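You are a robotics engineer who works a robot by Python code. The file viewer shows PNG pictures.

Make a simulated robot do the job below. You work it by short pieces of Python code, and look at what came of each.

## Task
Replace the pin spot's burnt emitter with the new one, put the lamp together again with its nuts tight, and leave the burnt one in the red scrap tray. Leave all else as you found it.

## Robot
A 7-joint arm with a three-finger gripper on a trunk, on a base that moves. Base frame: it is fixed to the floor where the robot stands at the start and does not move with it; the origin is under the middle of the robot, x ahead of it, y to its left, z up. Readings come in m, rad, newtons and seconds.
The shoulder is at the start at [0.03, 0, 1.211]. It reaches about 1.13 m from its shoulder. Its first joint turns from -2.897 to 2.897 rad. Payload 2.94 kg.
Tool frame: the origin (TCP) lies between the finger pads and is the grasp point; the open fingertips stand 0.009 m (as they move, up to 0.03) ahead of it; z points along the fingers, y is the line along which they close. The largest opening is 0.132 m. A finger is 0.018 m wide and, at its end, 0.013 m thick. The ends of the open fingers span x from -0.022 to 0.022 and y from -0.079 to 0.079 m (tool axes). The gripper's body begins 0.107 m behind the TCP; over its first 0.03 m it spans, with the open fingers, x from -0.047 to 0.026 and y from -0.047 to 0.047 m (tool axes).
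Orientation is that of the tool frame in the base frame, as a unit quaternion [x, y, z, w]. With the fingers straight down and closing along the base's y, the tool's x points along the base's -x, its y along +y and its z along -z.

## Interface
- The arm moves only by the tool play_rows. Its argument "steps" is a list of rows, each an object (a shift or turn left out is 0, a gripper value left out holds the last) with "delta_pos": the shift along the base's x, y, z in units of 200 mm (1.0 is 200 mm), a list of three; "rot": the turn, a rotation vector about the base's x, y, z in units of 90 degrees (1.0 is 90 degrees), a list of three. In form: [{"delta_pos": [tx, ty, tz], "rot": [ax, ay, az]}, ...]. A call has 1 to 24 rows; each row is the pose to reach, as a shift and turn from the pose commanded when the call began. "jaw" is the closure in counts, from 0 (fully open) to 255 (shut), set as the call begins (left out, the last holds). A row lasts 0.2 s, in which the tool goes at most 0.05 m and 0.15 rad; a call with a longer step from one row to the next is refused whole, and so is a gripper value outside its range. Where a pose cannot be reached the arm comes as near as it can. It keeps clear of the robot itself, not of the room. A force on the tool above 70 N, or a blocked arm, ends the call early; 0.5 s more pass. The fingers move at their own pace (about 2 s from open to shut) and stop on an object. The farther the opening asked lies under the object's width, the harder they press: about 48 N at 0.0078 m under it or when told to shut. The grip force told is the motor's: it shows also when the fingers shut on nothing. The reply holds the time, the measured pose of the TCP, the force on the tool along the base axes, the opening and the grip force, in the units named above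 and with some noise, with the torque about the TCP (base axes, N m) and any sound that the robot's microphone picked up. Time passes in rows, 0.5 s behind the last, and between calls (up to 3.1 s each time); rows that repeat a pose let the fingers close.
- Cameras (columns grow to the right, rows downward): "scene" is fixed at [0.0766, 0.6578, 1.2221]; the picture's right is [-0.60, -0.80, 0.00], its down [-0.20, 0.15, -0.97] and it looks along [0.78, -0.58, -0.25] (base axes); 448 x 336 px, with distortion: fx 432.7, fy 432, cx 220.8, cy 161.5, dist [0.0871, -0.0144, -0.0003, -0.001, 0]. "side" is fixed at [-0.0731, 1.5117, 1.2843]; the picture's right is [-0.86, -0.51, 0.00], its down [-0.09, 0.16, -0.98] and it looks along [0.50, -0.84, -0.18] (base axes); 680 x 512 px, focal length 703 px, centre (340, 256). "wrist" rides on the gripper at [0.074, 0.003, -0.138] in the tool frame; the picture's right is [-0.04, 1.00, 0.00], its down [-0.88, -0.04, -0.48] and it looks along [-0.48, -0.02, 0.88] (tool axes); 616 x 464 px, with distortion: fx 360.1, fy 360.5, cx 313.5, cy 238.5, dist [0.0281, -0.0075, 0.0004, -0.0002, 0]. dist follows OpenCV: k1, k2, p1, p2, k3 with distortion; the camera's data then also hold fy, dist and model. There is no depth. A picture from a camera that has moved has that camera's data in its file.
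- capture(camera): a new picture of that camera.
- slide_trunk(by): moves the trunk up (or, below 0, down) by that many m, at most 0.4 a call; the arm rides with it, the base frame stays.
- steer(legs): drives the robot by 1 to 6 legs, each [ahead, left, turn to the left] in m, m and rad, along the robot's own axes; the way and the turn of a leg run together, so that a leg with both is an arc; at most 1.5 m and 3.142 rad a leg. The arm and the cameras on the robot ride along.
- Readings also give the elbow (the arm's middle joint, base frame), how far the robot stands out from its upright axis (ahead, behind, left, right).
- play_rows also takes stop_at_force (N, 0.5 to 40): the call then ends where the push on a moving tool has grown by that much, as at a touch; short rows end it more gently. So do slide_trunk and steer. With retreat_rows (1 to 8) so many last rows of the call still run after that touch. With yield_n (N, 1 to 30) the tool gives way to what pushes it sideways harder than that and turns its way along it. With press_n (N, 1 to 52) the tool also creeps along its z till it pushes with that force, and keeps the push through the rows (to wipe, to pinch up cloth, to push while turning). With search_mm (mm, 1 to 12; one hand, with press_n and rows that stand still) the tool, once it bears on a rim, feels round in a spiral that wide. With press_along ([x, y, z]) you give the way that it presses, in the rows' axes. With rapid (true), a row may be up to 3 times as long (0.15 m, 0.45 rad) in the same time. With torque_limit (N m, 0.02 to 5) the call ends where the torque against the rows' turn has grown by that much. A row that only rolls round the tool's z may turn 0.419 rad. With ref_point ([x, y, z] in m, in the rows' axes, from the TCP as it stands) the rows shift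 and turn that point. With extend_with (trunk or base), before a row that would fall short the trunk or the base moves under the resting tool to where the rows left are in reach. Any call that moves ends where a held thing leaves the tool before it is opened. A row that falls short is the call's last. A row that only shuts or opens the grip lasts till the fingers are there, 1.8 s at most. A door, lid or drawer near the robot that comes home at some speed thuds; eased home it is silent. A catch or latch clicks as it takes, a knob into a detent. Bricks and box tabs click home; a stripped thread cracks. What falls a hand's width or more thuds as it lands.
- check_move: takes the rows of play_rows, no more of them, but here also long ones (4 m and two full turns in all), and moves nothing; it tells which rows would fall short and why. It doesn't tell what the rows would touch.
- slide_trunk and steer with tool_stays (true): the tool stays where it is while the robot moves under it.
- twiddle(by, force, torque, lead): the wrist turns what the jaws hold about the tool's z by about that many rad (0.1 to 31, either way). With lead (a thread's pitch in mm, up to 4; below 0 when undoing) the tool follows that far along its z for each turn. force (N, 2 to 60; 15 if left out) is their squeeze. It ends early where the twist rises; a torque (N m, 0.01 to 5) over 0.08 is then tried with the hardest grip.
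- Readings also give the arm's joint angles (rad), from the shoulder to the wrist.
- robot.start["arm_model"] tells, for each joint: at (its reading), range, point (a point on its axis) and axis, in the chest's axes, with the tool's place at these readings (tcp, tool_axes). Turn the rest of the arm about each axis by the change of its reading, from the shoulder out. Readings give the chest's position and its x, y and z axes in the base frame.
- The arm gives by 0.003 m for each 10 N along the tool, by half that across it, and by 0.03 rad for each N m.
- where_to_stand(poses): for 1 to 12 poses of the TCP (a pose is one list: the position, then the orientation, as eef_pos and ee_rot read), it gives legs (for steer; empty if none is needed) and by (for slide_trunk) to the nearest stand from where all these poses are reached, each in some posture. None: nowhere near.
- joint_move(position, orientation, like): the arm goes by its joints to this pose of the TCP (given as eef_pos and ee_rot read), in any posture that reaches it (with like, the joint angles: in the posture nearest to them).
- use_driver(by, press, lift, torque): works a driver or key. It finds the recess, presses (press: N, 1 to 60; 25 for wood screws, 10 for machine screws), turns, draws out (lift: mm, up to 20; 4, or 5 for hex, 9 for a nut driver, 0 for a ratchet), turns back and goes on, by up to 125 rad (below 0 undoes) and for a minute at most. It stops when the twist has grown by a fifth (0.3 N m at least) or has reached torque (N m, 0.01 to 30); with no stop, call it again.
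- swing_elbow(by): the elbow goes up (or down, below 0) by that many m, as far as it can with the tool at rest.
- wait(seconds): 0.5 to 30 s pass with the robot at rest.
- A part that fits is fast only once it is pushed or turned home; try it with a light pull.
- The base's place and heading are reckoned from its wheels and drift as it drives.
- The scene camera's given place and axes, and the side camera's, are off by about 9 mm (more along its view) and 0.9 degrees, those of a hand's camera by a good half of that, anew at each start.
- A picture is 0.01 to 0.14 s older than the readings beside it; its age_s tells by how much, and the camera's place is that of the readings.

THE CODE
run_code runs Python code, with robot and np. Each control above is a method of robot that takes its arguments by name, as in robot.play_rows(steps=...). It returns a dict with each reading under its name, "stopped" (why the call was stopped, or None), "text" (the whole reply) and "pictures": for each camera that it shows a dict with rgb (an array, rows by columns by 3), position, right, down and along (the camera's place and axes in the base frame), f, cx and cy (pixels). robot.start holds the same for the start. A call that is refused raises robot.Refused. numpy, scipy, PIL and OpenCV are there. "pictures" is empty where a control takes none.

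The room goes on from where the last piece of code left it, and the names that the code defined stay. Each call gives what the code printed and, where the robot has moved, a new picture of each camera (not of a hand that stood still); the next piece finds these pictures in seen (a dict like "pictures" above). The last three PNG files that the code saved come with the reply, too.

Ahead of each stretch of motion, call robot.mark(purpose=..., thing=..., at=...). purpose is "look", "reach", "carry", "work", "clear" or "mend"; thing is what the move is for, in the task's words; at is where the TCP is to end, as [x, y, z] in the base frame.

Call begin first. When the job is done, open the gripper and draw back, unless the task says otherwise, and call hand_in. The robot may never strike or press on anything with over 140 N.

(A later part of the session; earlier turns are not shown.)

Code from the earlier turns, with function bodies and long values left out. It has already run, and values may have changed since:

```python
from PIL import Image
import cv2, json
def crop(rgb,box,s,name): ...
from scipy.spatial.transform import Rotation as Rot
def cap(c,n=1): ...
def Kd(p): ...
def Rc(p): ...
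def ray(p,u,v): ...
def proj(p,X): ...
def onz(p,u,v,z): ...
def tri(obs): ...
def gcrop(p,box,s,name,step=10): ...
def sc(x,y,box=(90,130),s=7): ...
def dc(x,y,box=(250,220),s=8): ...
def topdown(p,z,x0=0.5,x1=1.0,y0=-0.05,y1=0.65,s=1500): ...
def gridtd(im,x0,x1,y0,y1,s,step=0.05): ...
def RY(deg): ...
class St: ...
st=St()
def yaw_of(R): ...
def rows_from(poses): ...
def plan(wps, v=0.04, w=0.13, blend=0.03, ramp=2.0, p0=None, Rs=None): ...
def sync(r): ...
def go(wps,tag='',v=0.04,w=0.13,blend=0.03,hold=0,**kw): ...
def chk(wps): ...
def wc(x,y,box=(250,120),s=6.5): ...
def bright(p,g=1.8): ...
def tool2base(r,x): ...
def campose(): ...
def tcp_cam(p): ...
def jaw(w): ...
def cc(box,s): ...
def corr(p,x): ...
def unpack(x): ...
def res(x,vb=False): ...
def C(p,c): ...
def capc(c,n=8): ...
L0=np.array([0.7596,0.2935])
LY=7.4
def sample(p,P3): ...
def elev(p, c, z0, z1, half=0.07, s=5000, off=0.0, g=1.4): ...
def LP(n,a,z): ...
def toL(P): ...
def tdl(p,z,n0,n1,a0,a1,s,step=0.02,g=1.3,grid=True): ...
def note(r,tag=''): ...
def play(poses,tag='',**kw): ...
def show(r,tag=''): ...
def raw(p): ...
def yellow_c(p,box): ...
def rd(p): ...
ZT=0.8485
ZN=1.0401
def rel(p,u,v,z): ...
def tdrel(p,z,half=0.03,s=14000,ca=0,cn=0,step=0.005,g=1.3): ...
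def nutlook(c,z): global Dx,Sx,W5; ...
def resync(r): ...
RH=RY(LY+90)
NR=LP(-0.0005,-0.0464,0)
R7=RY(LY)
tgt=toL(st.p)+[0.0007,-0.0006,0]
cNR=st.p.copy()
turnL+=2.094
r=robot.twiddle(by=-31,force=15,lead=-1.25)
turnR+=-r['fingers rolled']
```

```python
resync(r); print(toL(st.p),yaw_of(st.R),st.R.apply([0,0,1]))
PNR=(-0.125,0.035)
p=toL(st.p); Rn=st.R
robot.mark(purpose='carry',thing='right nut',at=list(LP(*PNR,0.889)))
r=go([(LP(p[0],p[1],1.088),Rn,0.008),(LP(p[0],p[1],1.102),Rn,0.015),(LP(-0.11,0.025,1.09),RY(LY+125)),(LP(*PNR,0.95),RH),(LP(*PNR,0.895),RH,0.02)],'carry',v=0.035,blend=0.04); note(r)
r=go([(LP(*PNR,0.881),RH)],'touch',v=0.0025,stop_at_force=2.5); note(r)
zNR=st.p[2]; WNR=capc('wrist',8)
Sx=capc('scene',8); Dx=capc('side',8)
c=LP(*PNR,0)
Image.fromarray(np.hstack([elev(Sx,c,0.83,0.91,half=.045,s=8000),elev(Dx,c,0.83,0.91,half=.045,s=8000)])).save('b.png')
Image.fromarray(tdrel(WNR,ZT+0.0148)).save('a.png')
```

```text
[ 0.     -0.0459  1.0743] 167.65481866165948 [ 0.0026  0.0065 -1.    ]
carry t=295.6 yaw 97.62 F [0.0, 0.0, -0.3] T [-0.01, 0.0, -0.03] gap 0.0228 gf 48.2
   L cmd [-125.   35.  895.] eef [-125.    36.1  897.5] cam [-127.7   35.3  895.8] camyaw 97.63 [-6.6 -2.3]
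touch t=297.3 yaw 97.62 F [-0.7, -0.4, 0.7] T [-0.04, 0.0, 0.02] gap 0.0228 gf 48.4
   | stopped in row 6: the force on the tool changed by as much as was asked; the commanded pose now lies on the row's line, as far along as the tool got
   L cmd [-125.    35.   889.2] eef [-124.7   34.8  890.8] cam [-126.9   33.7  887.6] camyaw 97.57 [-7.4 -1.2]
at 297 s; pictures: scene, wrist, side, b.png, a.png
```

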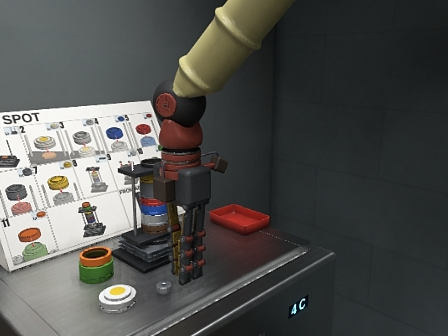

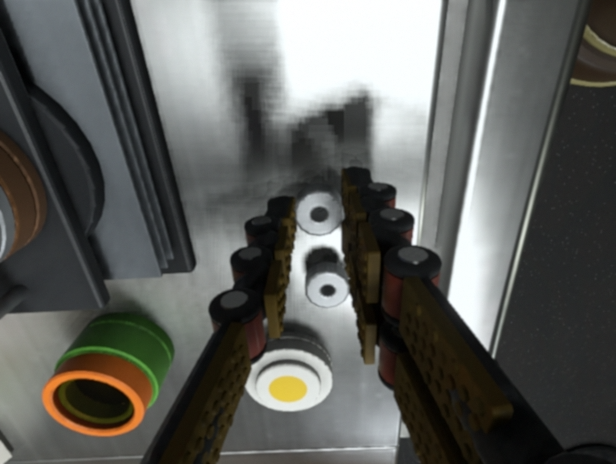

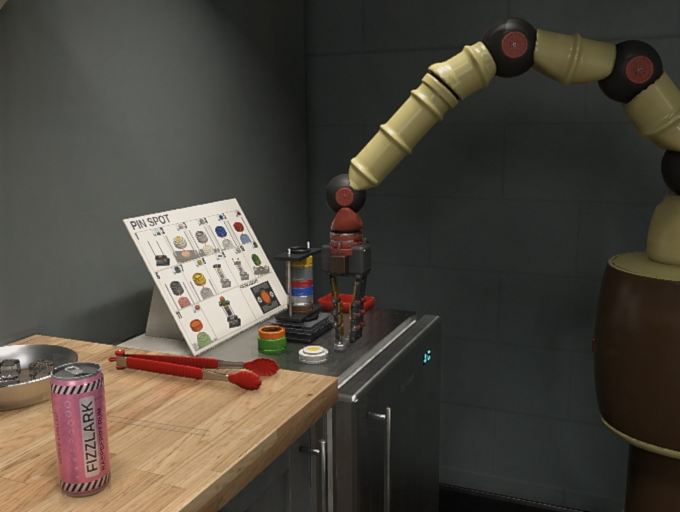

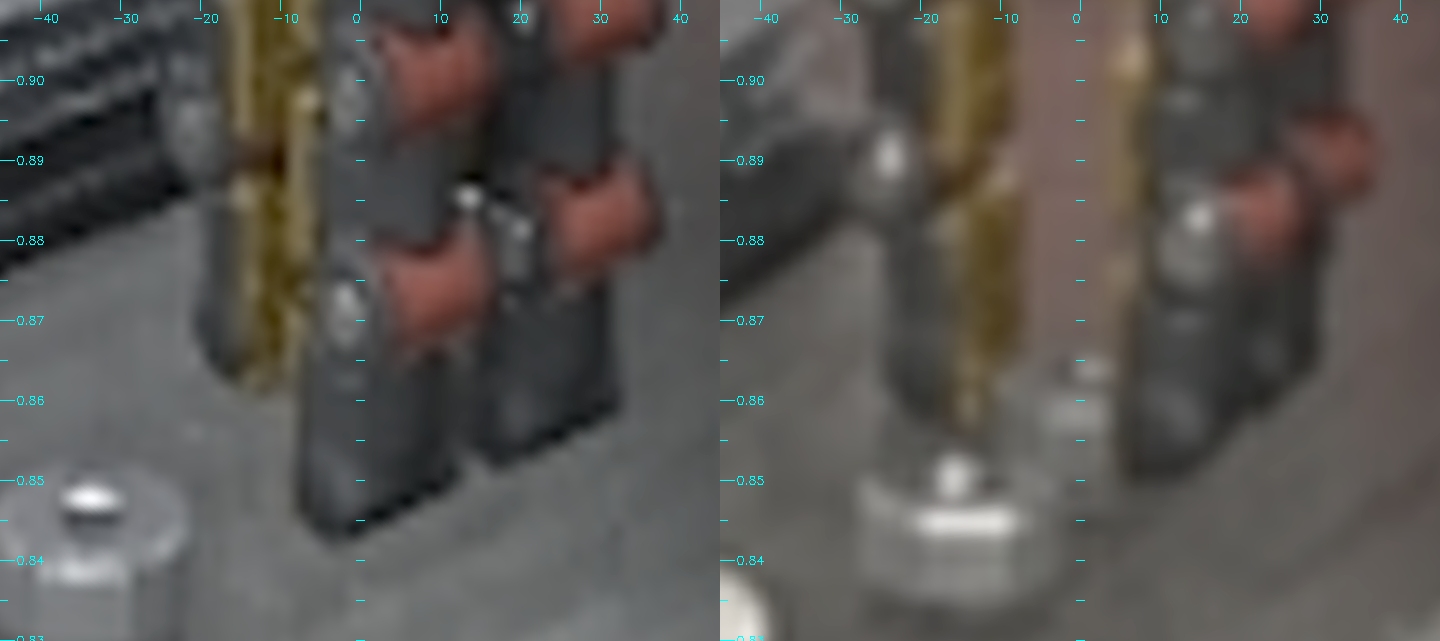

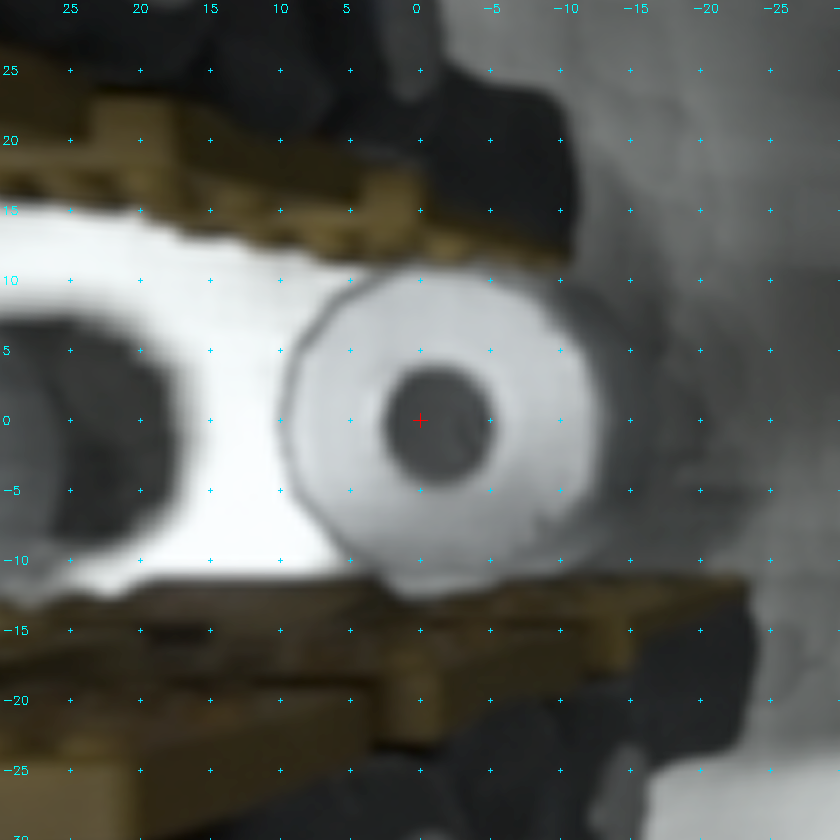

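```python
robot.mark(purpose='clear',thing='right nut',at=list(LP(*PNR,0.95)))
r=play([(st.p,st.R)],'open',jaw=jaw(0.038)); note(r)
WNRo=capc('wrist',8)
def fixR(r):
    t,Rm=tcp_cam(campose()); st.R=Rot.concatenate([Rm,Rot.from_quat(r['ee_rot'])]).mean()
fixR(r)
robot.mark(purpose='reach',thing='top plate',at=list(LP(0.002,0.001,1.075)))
r=go([(LP(*PNR,0.93),RH,0.02),(LP(-0.115,0.03,1.095),RH),(LP(0.002,0.001,1.102),RH,0.03),(LP(0.002,0.001,1.075),RH,0.012)],'to plate',blend=0.035,hold=1,jaw=jaw(0.074)); note(r)
W8=capc('wrist',12); Sx=capc('scene',8); Dx=capc('side',8)
Image.fromarray(tdrel(W8,1.026,half=0.07,s=7000,step=0.01)).save('a.png')
Image.fromarray(np.hstack([elev(Sx,L0,0.98,1.08,s=5000),elev(Dx,L0,0.98,1.08,s=5000)])).save('b.png')
```

```text
open t=298.3 yaw 97.54 F [0.4, 0.0, 0.8] T [0.01, 0.0, 0.0] gap 0.0381 gf 0.1
   | mean force: [-0.16, 0.12, 0.0]
   L cmd [-125.    35.   889.2] eef [-125.    34.4  889.2] cam [-127.6   34.9  887.8] camyaw 97.62 [-1.5  4.3]
to plate t=301.7 yaw 97.54 F [-0.2, -0.3, -0.7] T [0.02, -0.02, -0.01] gap 0.0742 gf 0.1
   L cmd [   2.    1. 1075.] eef [   3.8    1.5 1074.7] cam [   0.7    0.9 1074.4] camyaw 97.66 [ 0.1 -3.2]
at 302 s; pictures: scene, wrist, side, a.png, b.png
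```

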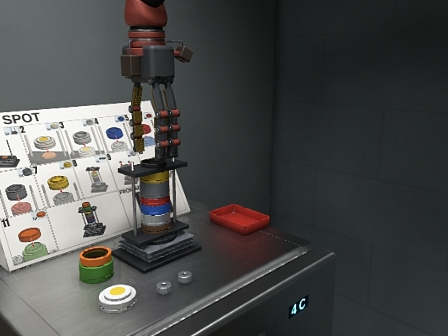

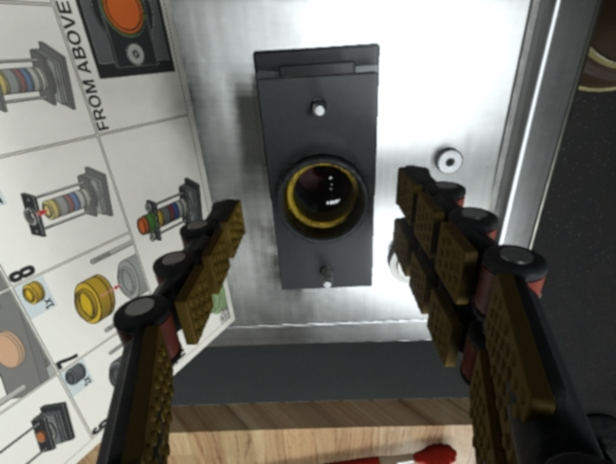

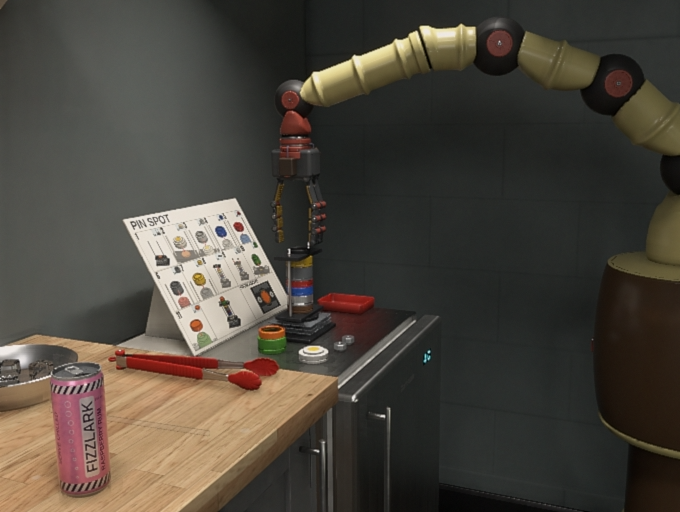

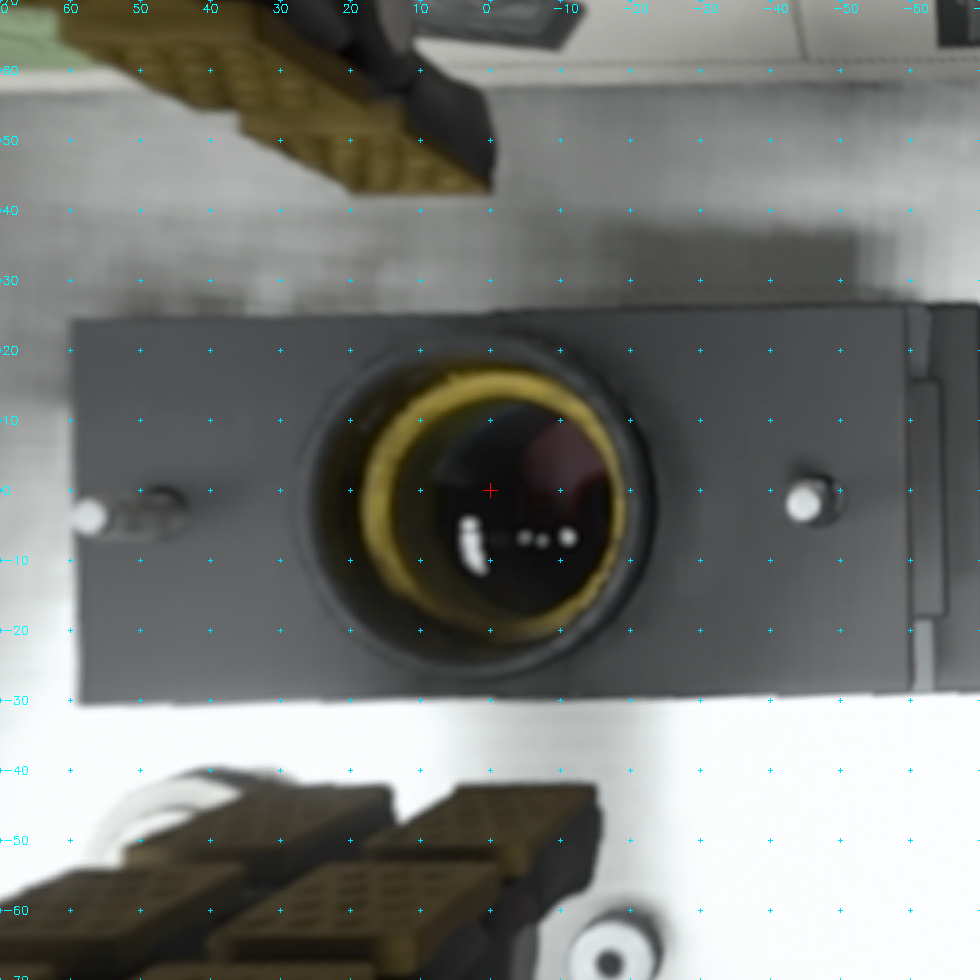

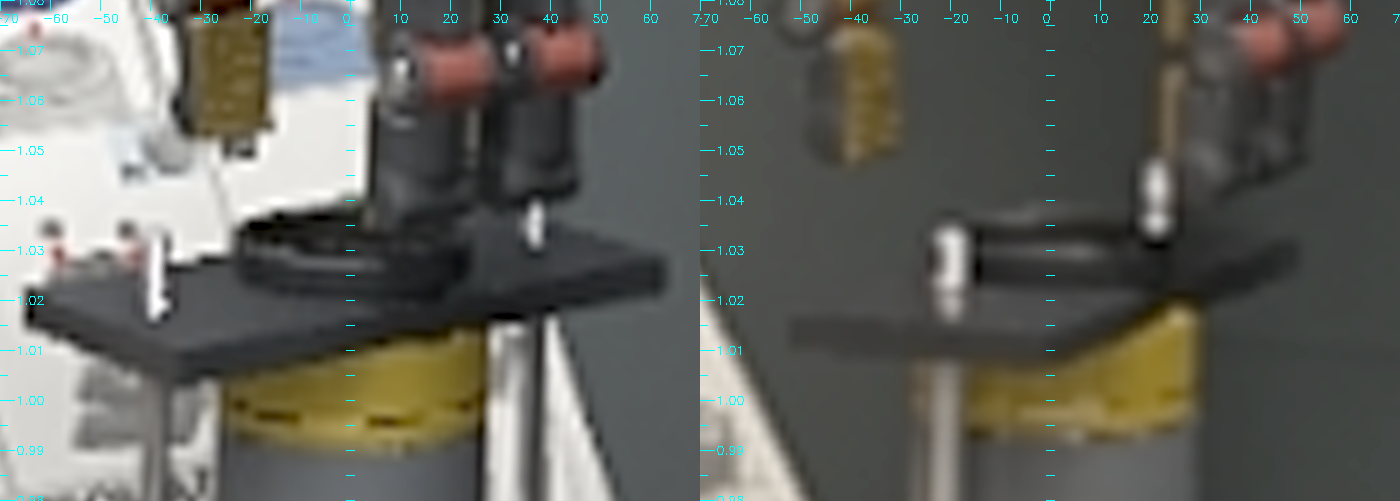

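```python
RP=RY(LY+90+0.65)
tgt=toL(st.p)+[-0.0018,0.0002,0]; tgt[2]=1.0492
robot.mark(purpose='reach',thing='top plate',at=list(LP(*tgt)))
r=go([(LP(*tgt),RP)],'down',v=0.007,hold=1); note(r)
Sx=capc('scene',8); Dx=capc('side',8); W9=capc('wrist',10)
Image.fromarray(np.hstack([elev(Sx,L0,0.99,1.06,half=.06,s=6500),elev(Dx,L0,0.99,1.06,half=.06,s=6500)])).save('b.png')
Image.fromarray(tdrel(W9,1.025,half=0.07,s=7000,step=0.01)).save('a.png')
```

```text
down t=303.2 yaw 98.19 F [0.3, 0.4, 0.2] T [0.0, 0.02, -0.05] gap 0.0742 gf 0.0
   L cmd [   0.2    1.2 1049.2] eef [   1.4    0.3 1048.4] cam [  -0.3    0.8 1049.1] camyaw 98.13 [-2.1 -6. ]
at 303 s; pictures: scene, wrist, side, b.png, a.png
```

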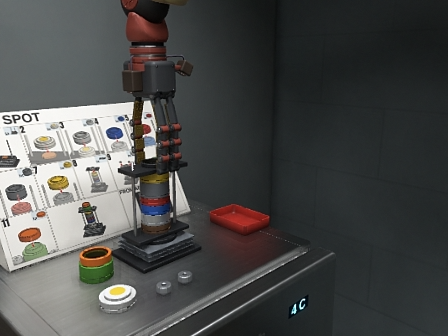

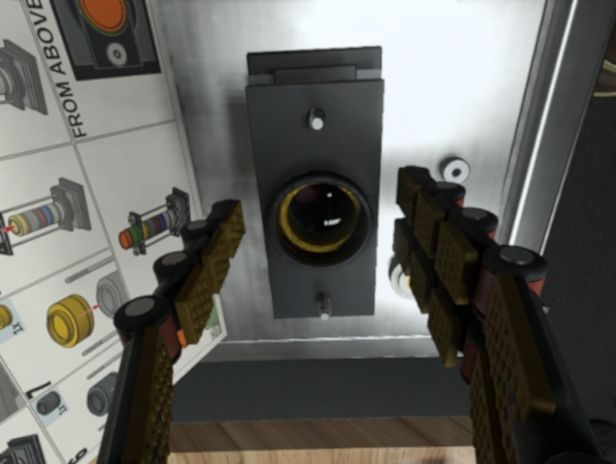

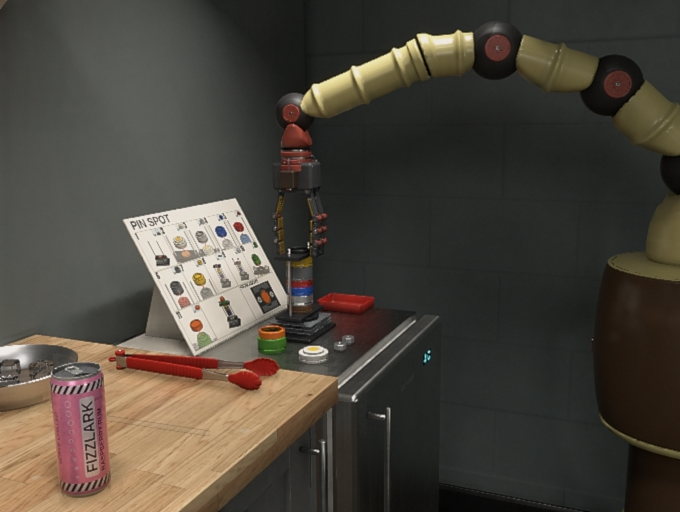

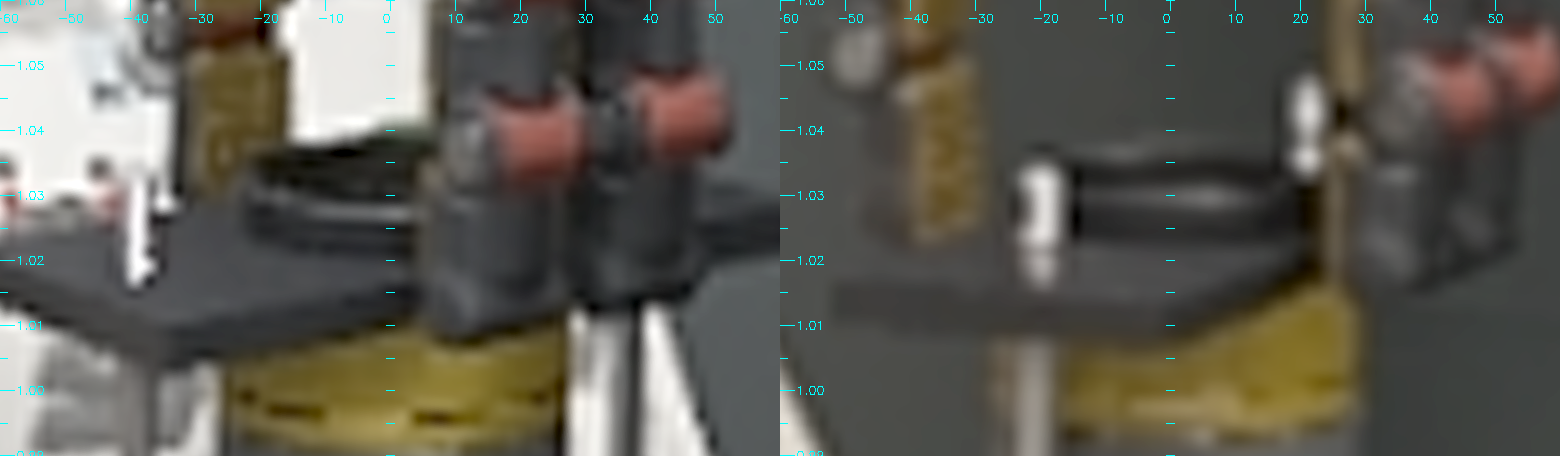

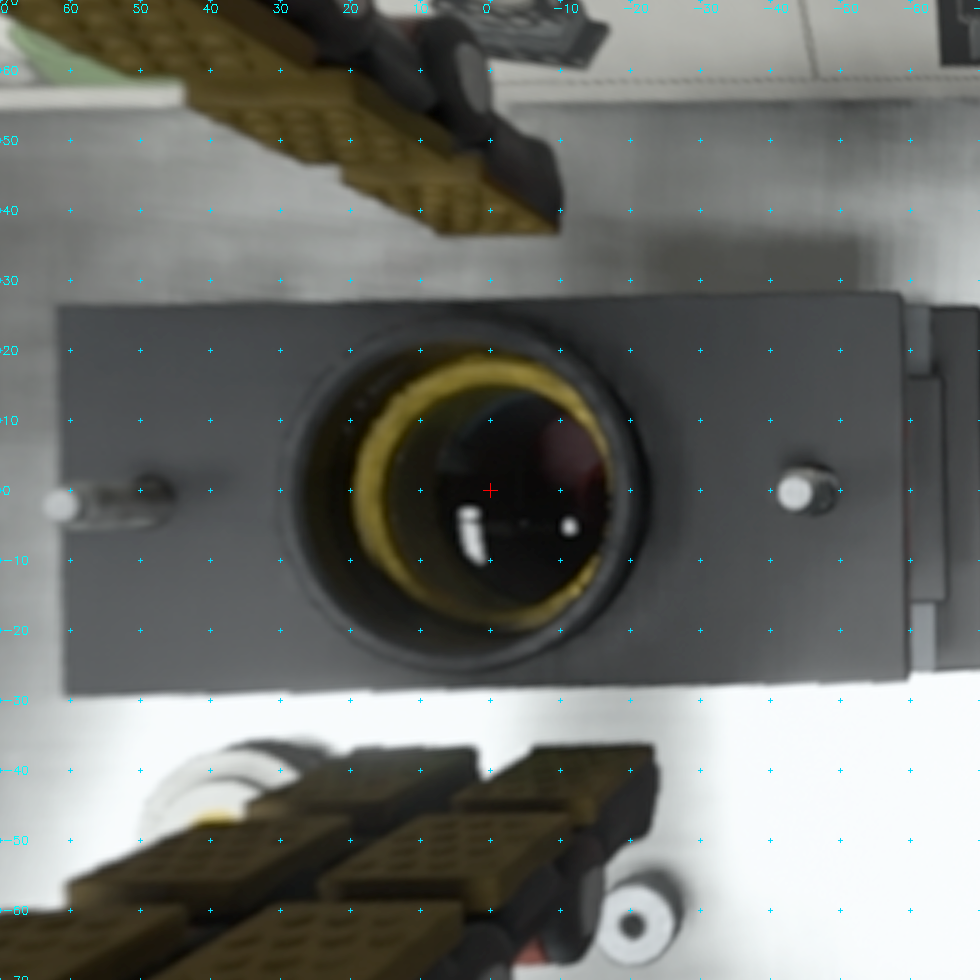

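```python
tgt=toL(st.p)+[-0.0003,0.0005,0]
r=play([(LP(*tgt),RP)]*5,'grip',jaw=jaw(0.0505)); note(r)
cP=st.p.copy(); WP0=capc('wrist',10)
PP=(-0.118,-0.128)
robot.mark(purpose='carry',thing='top plate',at=list(LP(*PP,0.880)))
r=go([(st.p+[0,0,0.032],RP)],'lift',v=0.005,stop_at_force=10); note(r)
WP1=capc('wrist',10); Sx=capc('scene',8); Dx=capc('side',8)
Image.fromarray(np.hstack([elev(Sx,L0,0.98,1.09,half=.07,s=5500),elev(Dx,L0,0.98,1.09,half=.07,s=5500)])).save('b.png')
Image.fromarray(tdrel(WP1,1.025+0.032,half=0.07,s=7000,step=0.01)).save('a.png')
```

```text
grip t=305.2 yaw 98.19 F [0.3, 0.1, 0.5] T [0.02, 0.01, -0.02] gap 0.0556 gf 27.4
   | mean force: [0.19, -0.25, 0.28]
   L cmd [  -0.1    1.7 1049.2] eef [  -0.1    1.6 1047.8] cam [  -1.3    1.6 1047.3] camyaw 98.08 [-4.4 -6.9]
lift t=307.4 yaw 98.19 F [-0.1, 0.4, -1.9] T [-0.02, 0.0, -0.01] gap 0.0556 gf 27.8
   L cmd [  -0.1    1.7 1081.2] eef [   1.4    2.  1079.4] cam [  -1.3    1.9 1079.6] camyaw 98.14 [-5.5 -6.3]
at 307 s; pictures: scene, wrist, side, b.png, a.png
```

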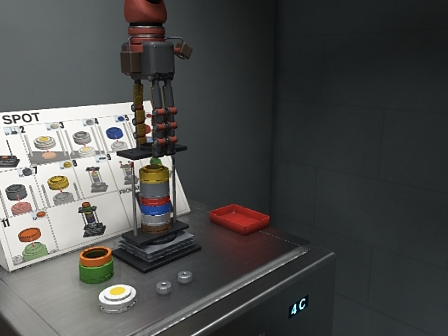

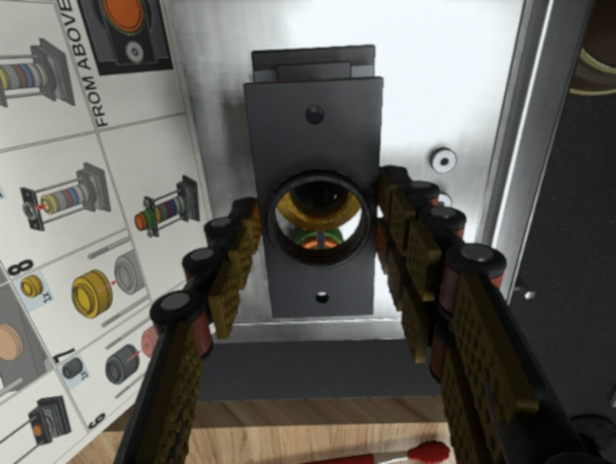

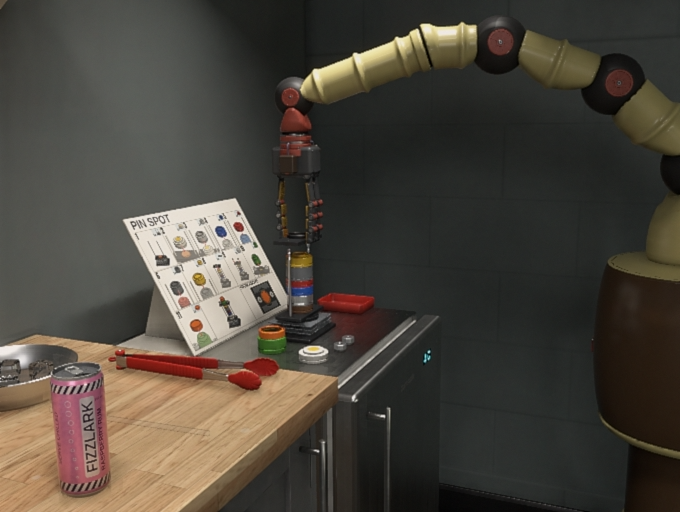

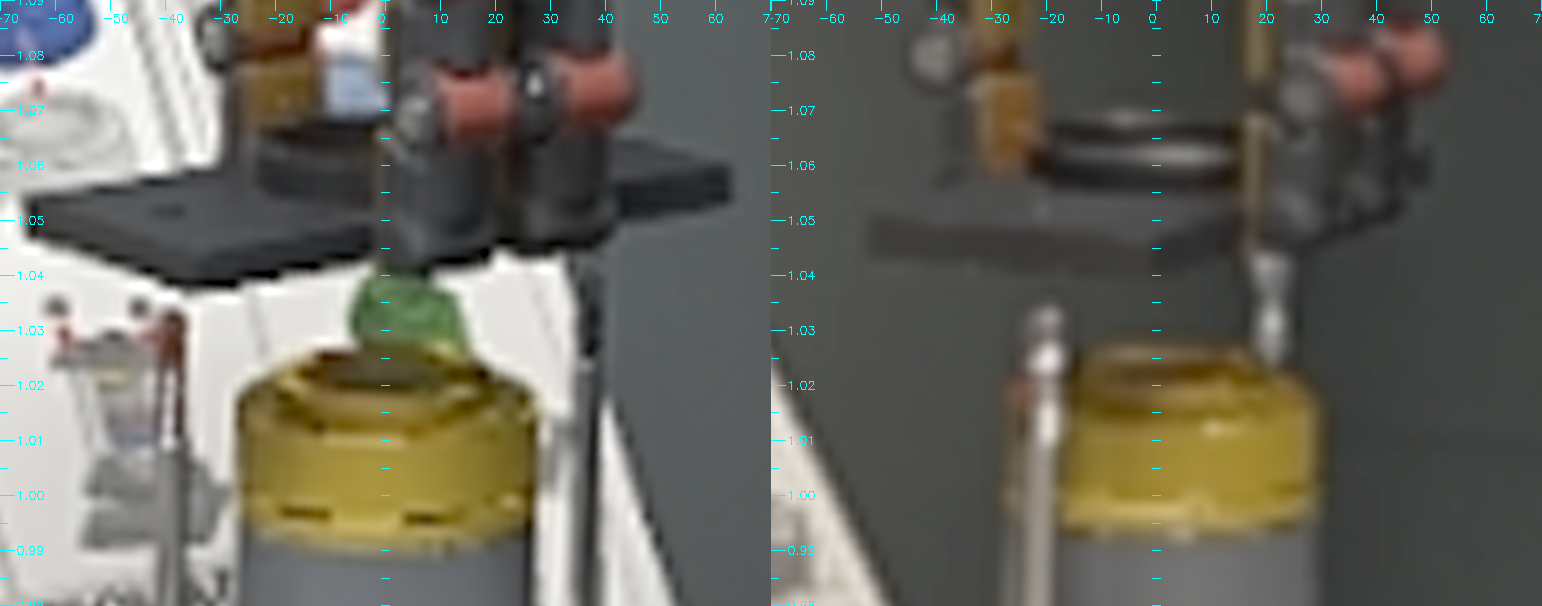

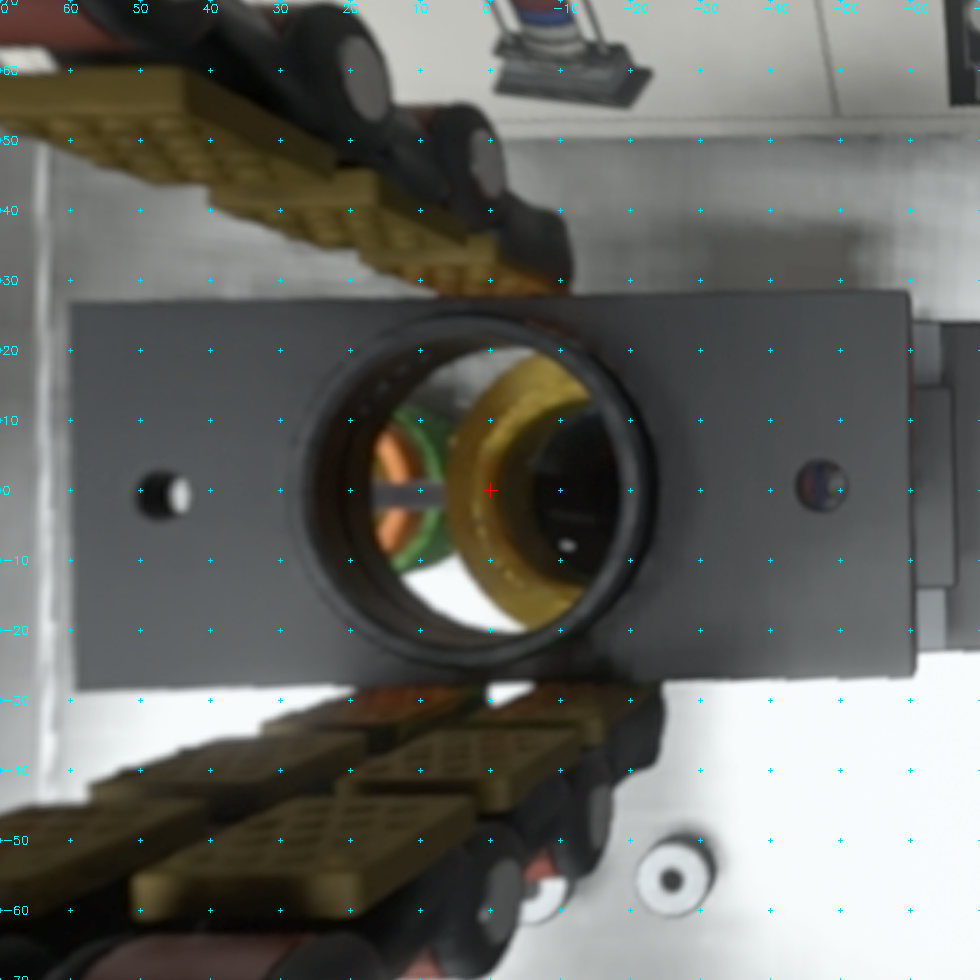

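```python
robot.mark(purpose='carry',thing='top plate',at=list(LP(*PP,0.879)))
p=toL(st.p)
r=go([(LP(p[0],p[1],1.097),RP,0.02),(LP(-0.11,-0.115,1.085),RP),(LP(*PP,0.94),RP),(LP(*PP,0.887),RP,0.02)],'carry',v=0.035,blend=0.04); note(r)
r=go([(LP(*PP,0.872),RP)],'touch',v=0.0025,stop_at_force=3.5); note(r)
zP=st.p[2]; WP2=capc('wrist',8)
Image.fromarray(tdrel(WP2,ZT+0.007,half=0.07,s=7000,step=0.01)).save('a.png')
```

```text
carry t=310.7 yaw 98.19 F [0.6, -0.1, -1.3] T [-0.01, -0.03, -0.03] gap 0.0556 gf 28.0
   L cmd [-118. -128.  887.] eef [-118.8 -127.3  887.8] cam [-121.1 -128.2  887.4] camyaw 98.24 [-3.4 -7.7]
touch t=312.4 yaw 98.03 F [-0.8, -0.2, 0.2] T [0.02, -0.04, -0.04] gap 0.0556 gf 27.3
   | stopped in row 6: the force on the tool changed by as much as was asked; the commanded pose now lies on the row's line, as far along as the tool got
   L cmd [-118.  -128.   879.4] eef [-118.6 -129.1  879.1] cam [-122.2 -129.   879.6] camyaw 98.08 [-3.4 -7.1]
at 312 s; pictures: scene, wrist, side, a.png
```

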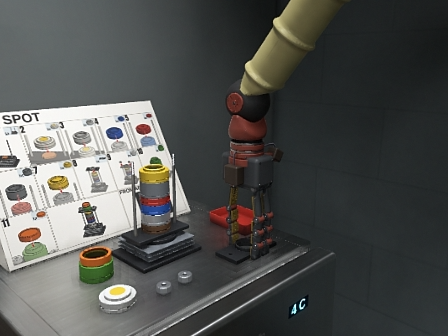

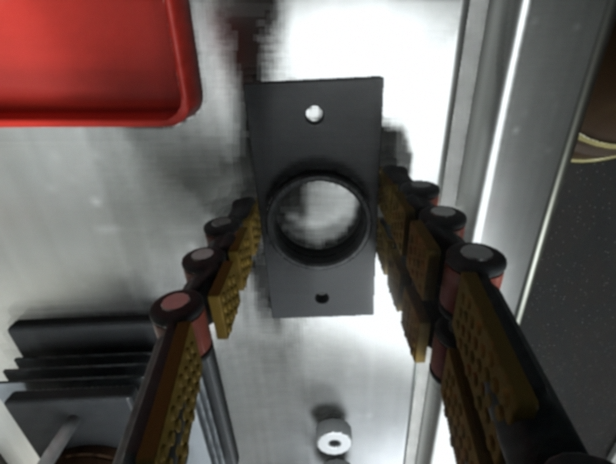

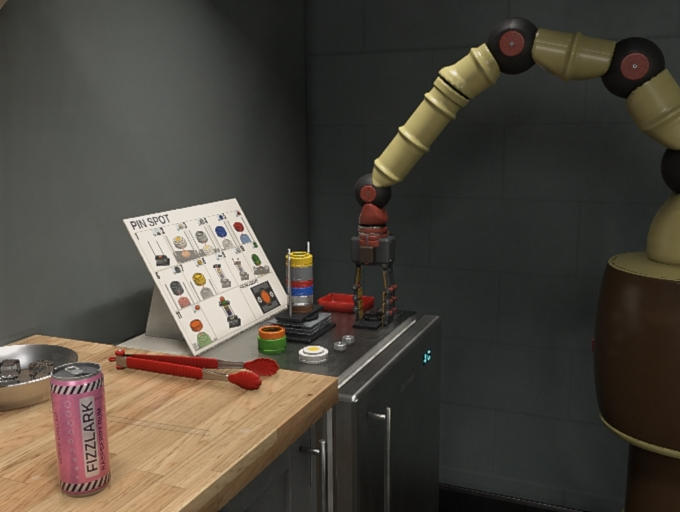

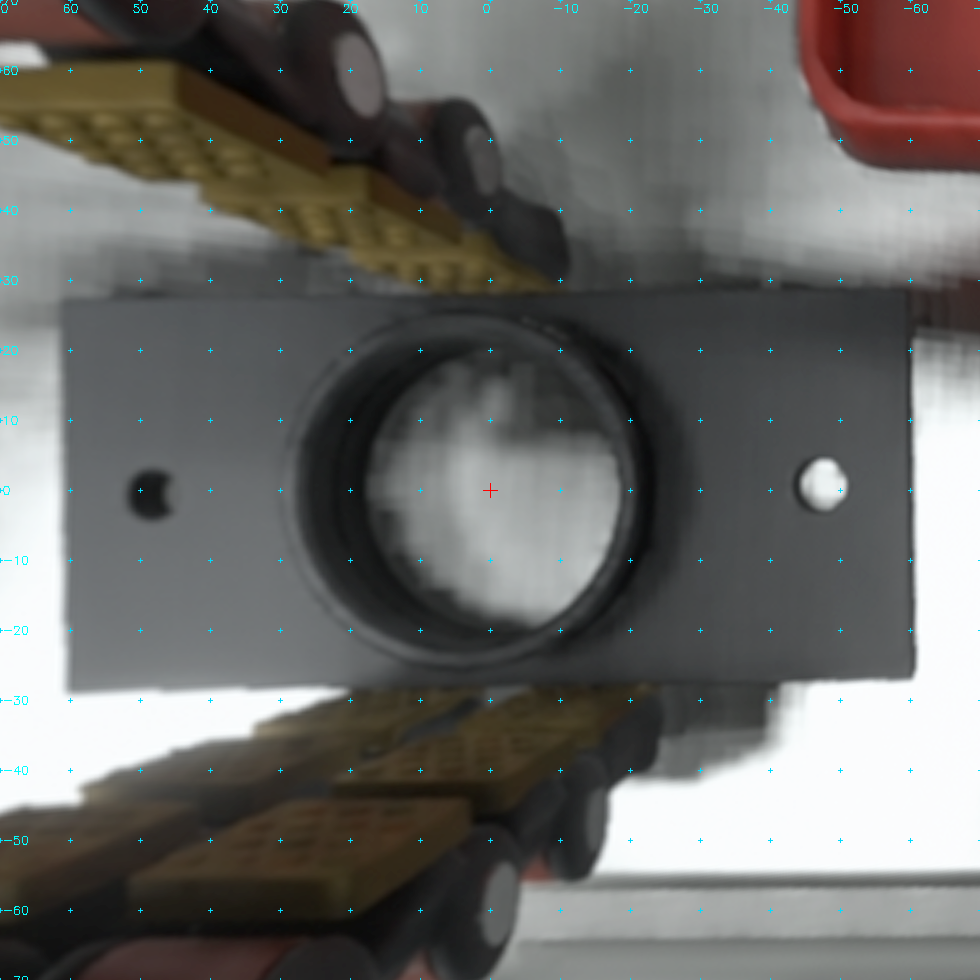

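```python
robot.mark(purpose='clear',thing='top plate',at=list(LP(*PP,0.95)))
r=play([(st.p,st.R)],'open',jaw=jaw(0.078)); note(r)
WPo=capc('wrist',8)
Rm=Rot.concatenate([tcp_cam(raw(w))[1] for w in (WP0,WP1,WP2,WPo)]+[Rot.from_quat(r['ee_rot'])]*2).mean(); print(yaw_of(Rm),Rm.apply([0,0,1]),Rot.from_quat(r['ee_rot']).apply([0,0,1]))
st.R=Rm; RP=RY(98.25)
robot.mark(purpose='reach',thing='stack of five rings',at=list(LP(0,0.0015,1.062)))
r=go([(LP(*PP,0.92),RP,0.02),(LP(-0.11,-0.115,1.09),RP),(LP(0.0,0.0015,1.098),RP,0.03),(LP(0.0,0.0015,1.062),RP,0.015)],'to stack',blend=0.035,hold=1); note(r)
print(Rot.from_quat(r['ee_rot']).apply([0,0,1]))
W10=capc('wrist',12)
Image.fromarray(tdrel(W10,1.023,half=0.06,s=8000,step=0.01)).save('a.png')
```

```text
open t=313.4 yaw 98.03 F [-1.0, -0.6, -0.9] T [0.01, -0.02, 0.04] gap 0.0783 gf 0.1
   | mean force: [0.04, -0.38, 0.06]
   L cmd [-118.  -128.   879.4] eef [-118.6 -128.6  879.2] cam [-121.5 -128.1  879.3] camyaw 98.17 [-4.3 -7.9]
98.08786911890122 [-0.0037 -0.0076 -1.    ] [-0.0022 -0.0087 -1.    ]
to stack t=316.9 yaw 98.03 F [0.0, -0.2, -0.7] T [0.0, -0.01, -0.02] gap 0.0783 gf 0.0
   L cmd [  -0.     1.5 1062. ] eef [   0.1    2.3 1061.3] cam [  -1.7    2.  1061.8] camyaw 98.12 [6.1 2.4]
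[ 0.007   0.0019 -1.    ]
at 317 s; pictures: scene, wrist, side, a.png
```

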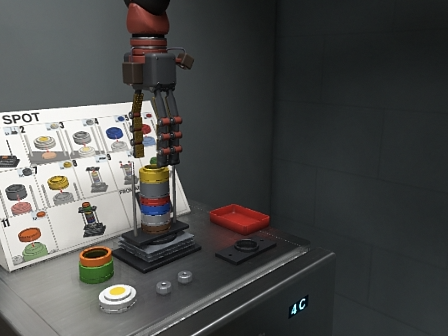

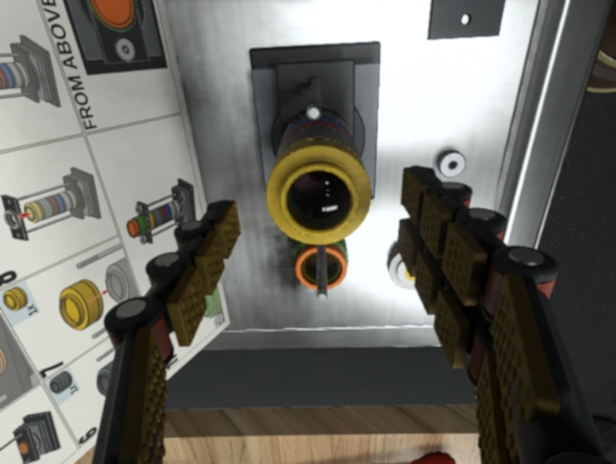

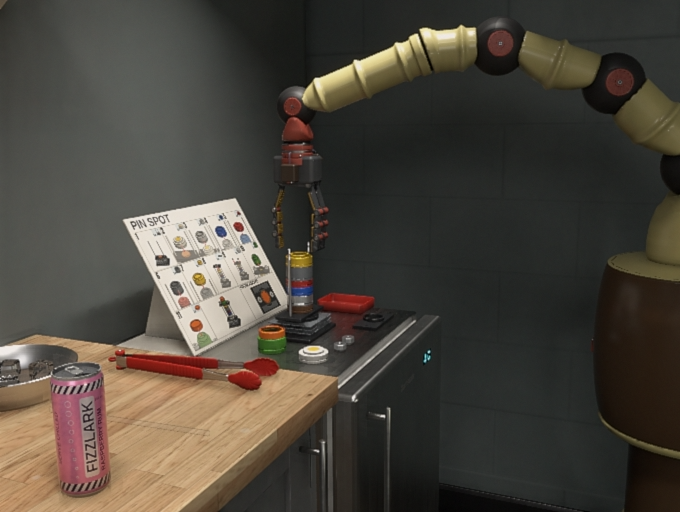

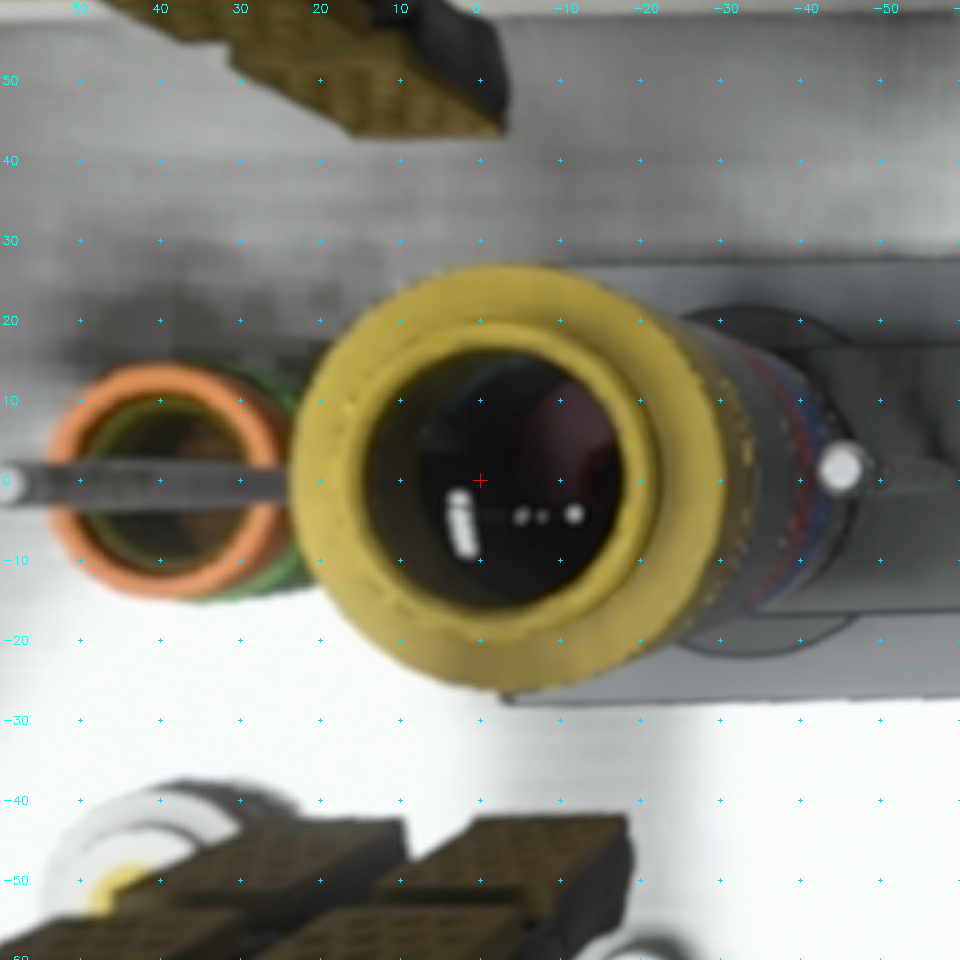

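```python
def addtilt(tx,ty):  # tell the tracker that the commanded z axis leans by (tx,ty) mrad more than it thinks
    st.R=Rot.from_rotvec(np.array([ty,-tx,0])*1e-3)*st.R
addtilt(3.5,1.2); print(st.R.apply([0,0,1]))
tgt=toL(st.p)+[0,-0.0013,0]; tgt[2]=0.9495
robot.mark(purpose='reach',thing='stack of five rings',at=list(LP(*tgt)))
r=go([(LP(tgt[0],tgt[1],1.04),RP),(LP(*tgt),RP)],'down',v=0.018,hold=1); note(r)
print(Rot.from_quat(r['ee_rot']).apply([0,0,1]))
W11=capc('wrist',10); Sx=capc('scene',8); Dx=capc('side',8)
Image.fromarray(np.hstack([elev(Sx,L0,0.87,1.09,half=.07,s=5000),elev(Dx,L0,0.87,1.09,half=.07,s=5000)])).save('b.png')
```

```text
[ 0.0035  0.0012 -1.    ]
down t=319.2 yaw 98.11 F [0.2, -0.3, 0.8] T [0.01, -0.01, 0.03] gap 0.0783 gf 0.0
   L cmd [  0.    0.2 949.5] eef [  1.2  -0.1 949. ] cam [ -3.2   0.4 949.2] camyaw 98.17 [4.  2.2]
[ 0.0041  0.0017 -1.    ]
at 319 s; pictures: scene, wrist, side, b.png
```

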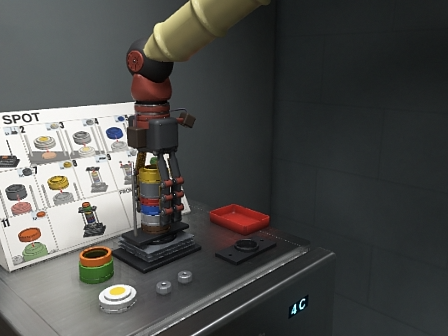

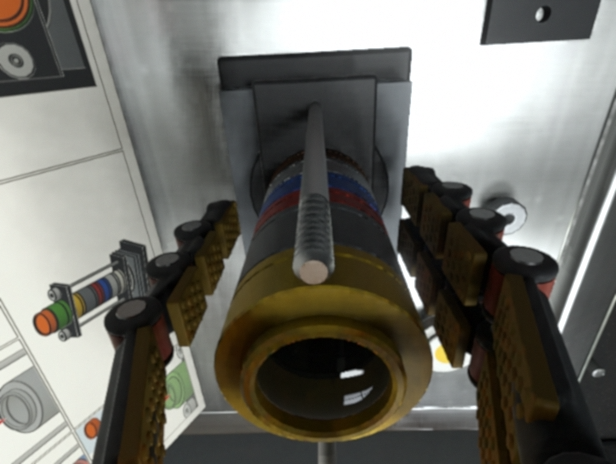

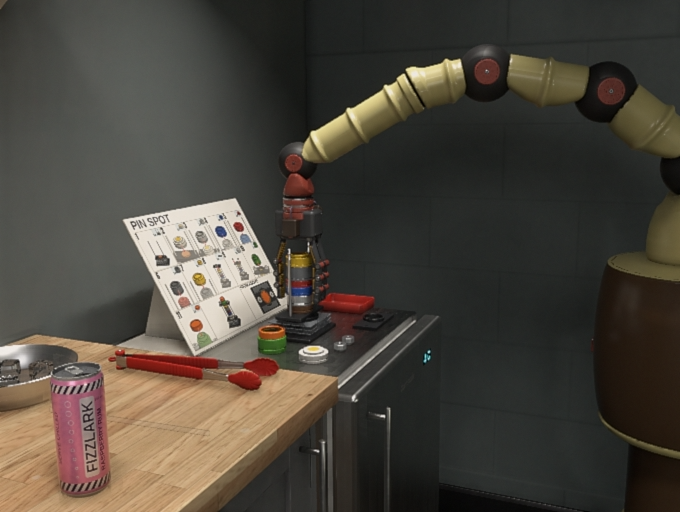

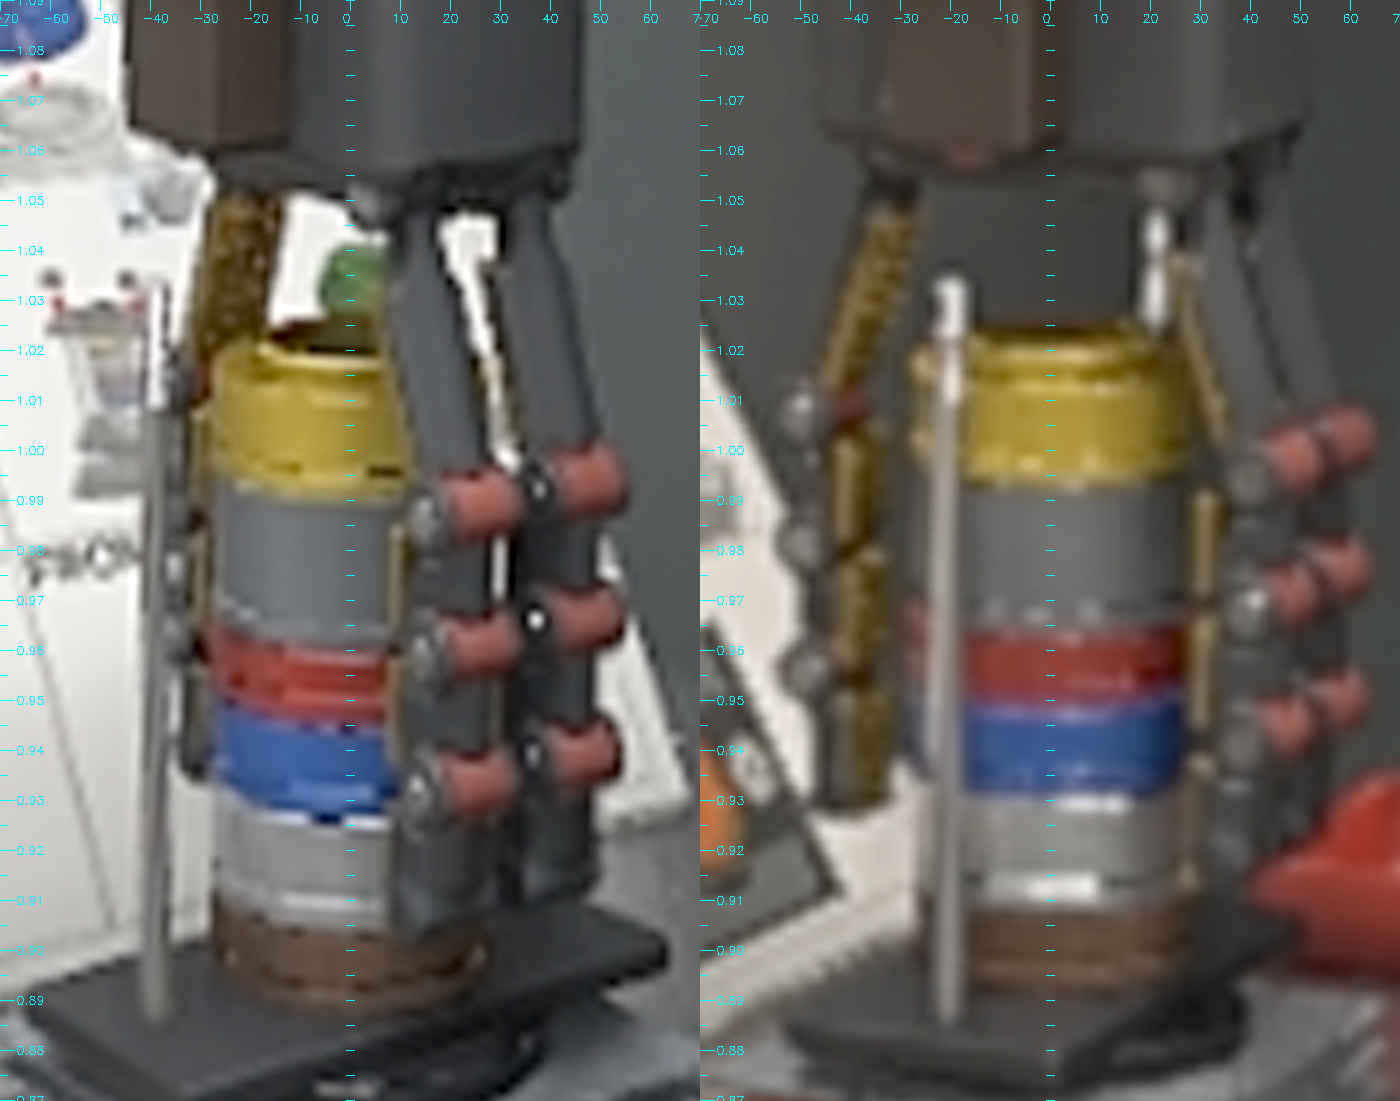

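```python
def circ(im,half,s,cn,ca,rad,col=(255,0,255),c0=(0,0)):
    cv2.circle(im,(int(round((c0[1]+half-ca)*s*16)),int(round((c0[0]+half-cn)*s*16))),int(round(rad*s*16)),col,1,cv2.LINE_AA,4); return im
a=circ(tdrel(W11,1.023,half=0.035,s=10000),0.035,10000,0,0,0.02)
b=circ(tdrel(W11,0.9145,half=0.035,s=10000,g=2.0),0.035,10000,0,0,0.028)
Image.fromarray(np.hstack([a,b])).save('a.png')
```

```text
at 319 s; pictures: a.png
```

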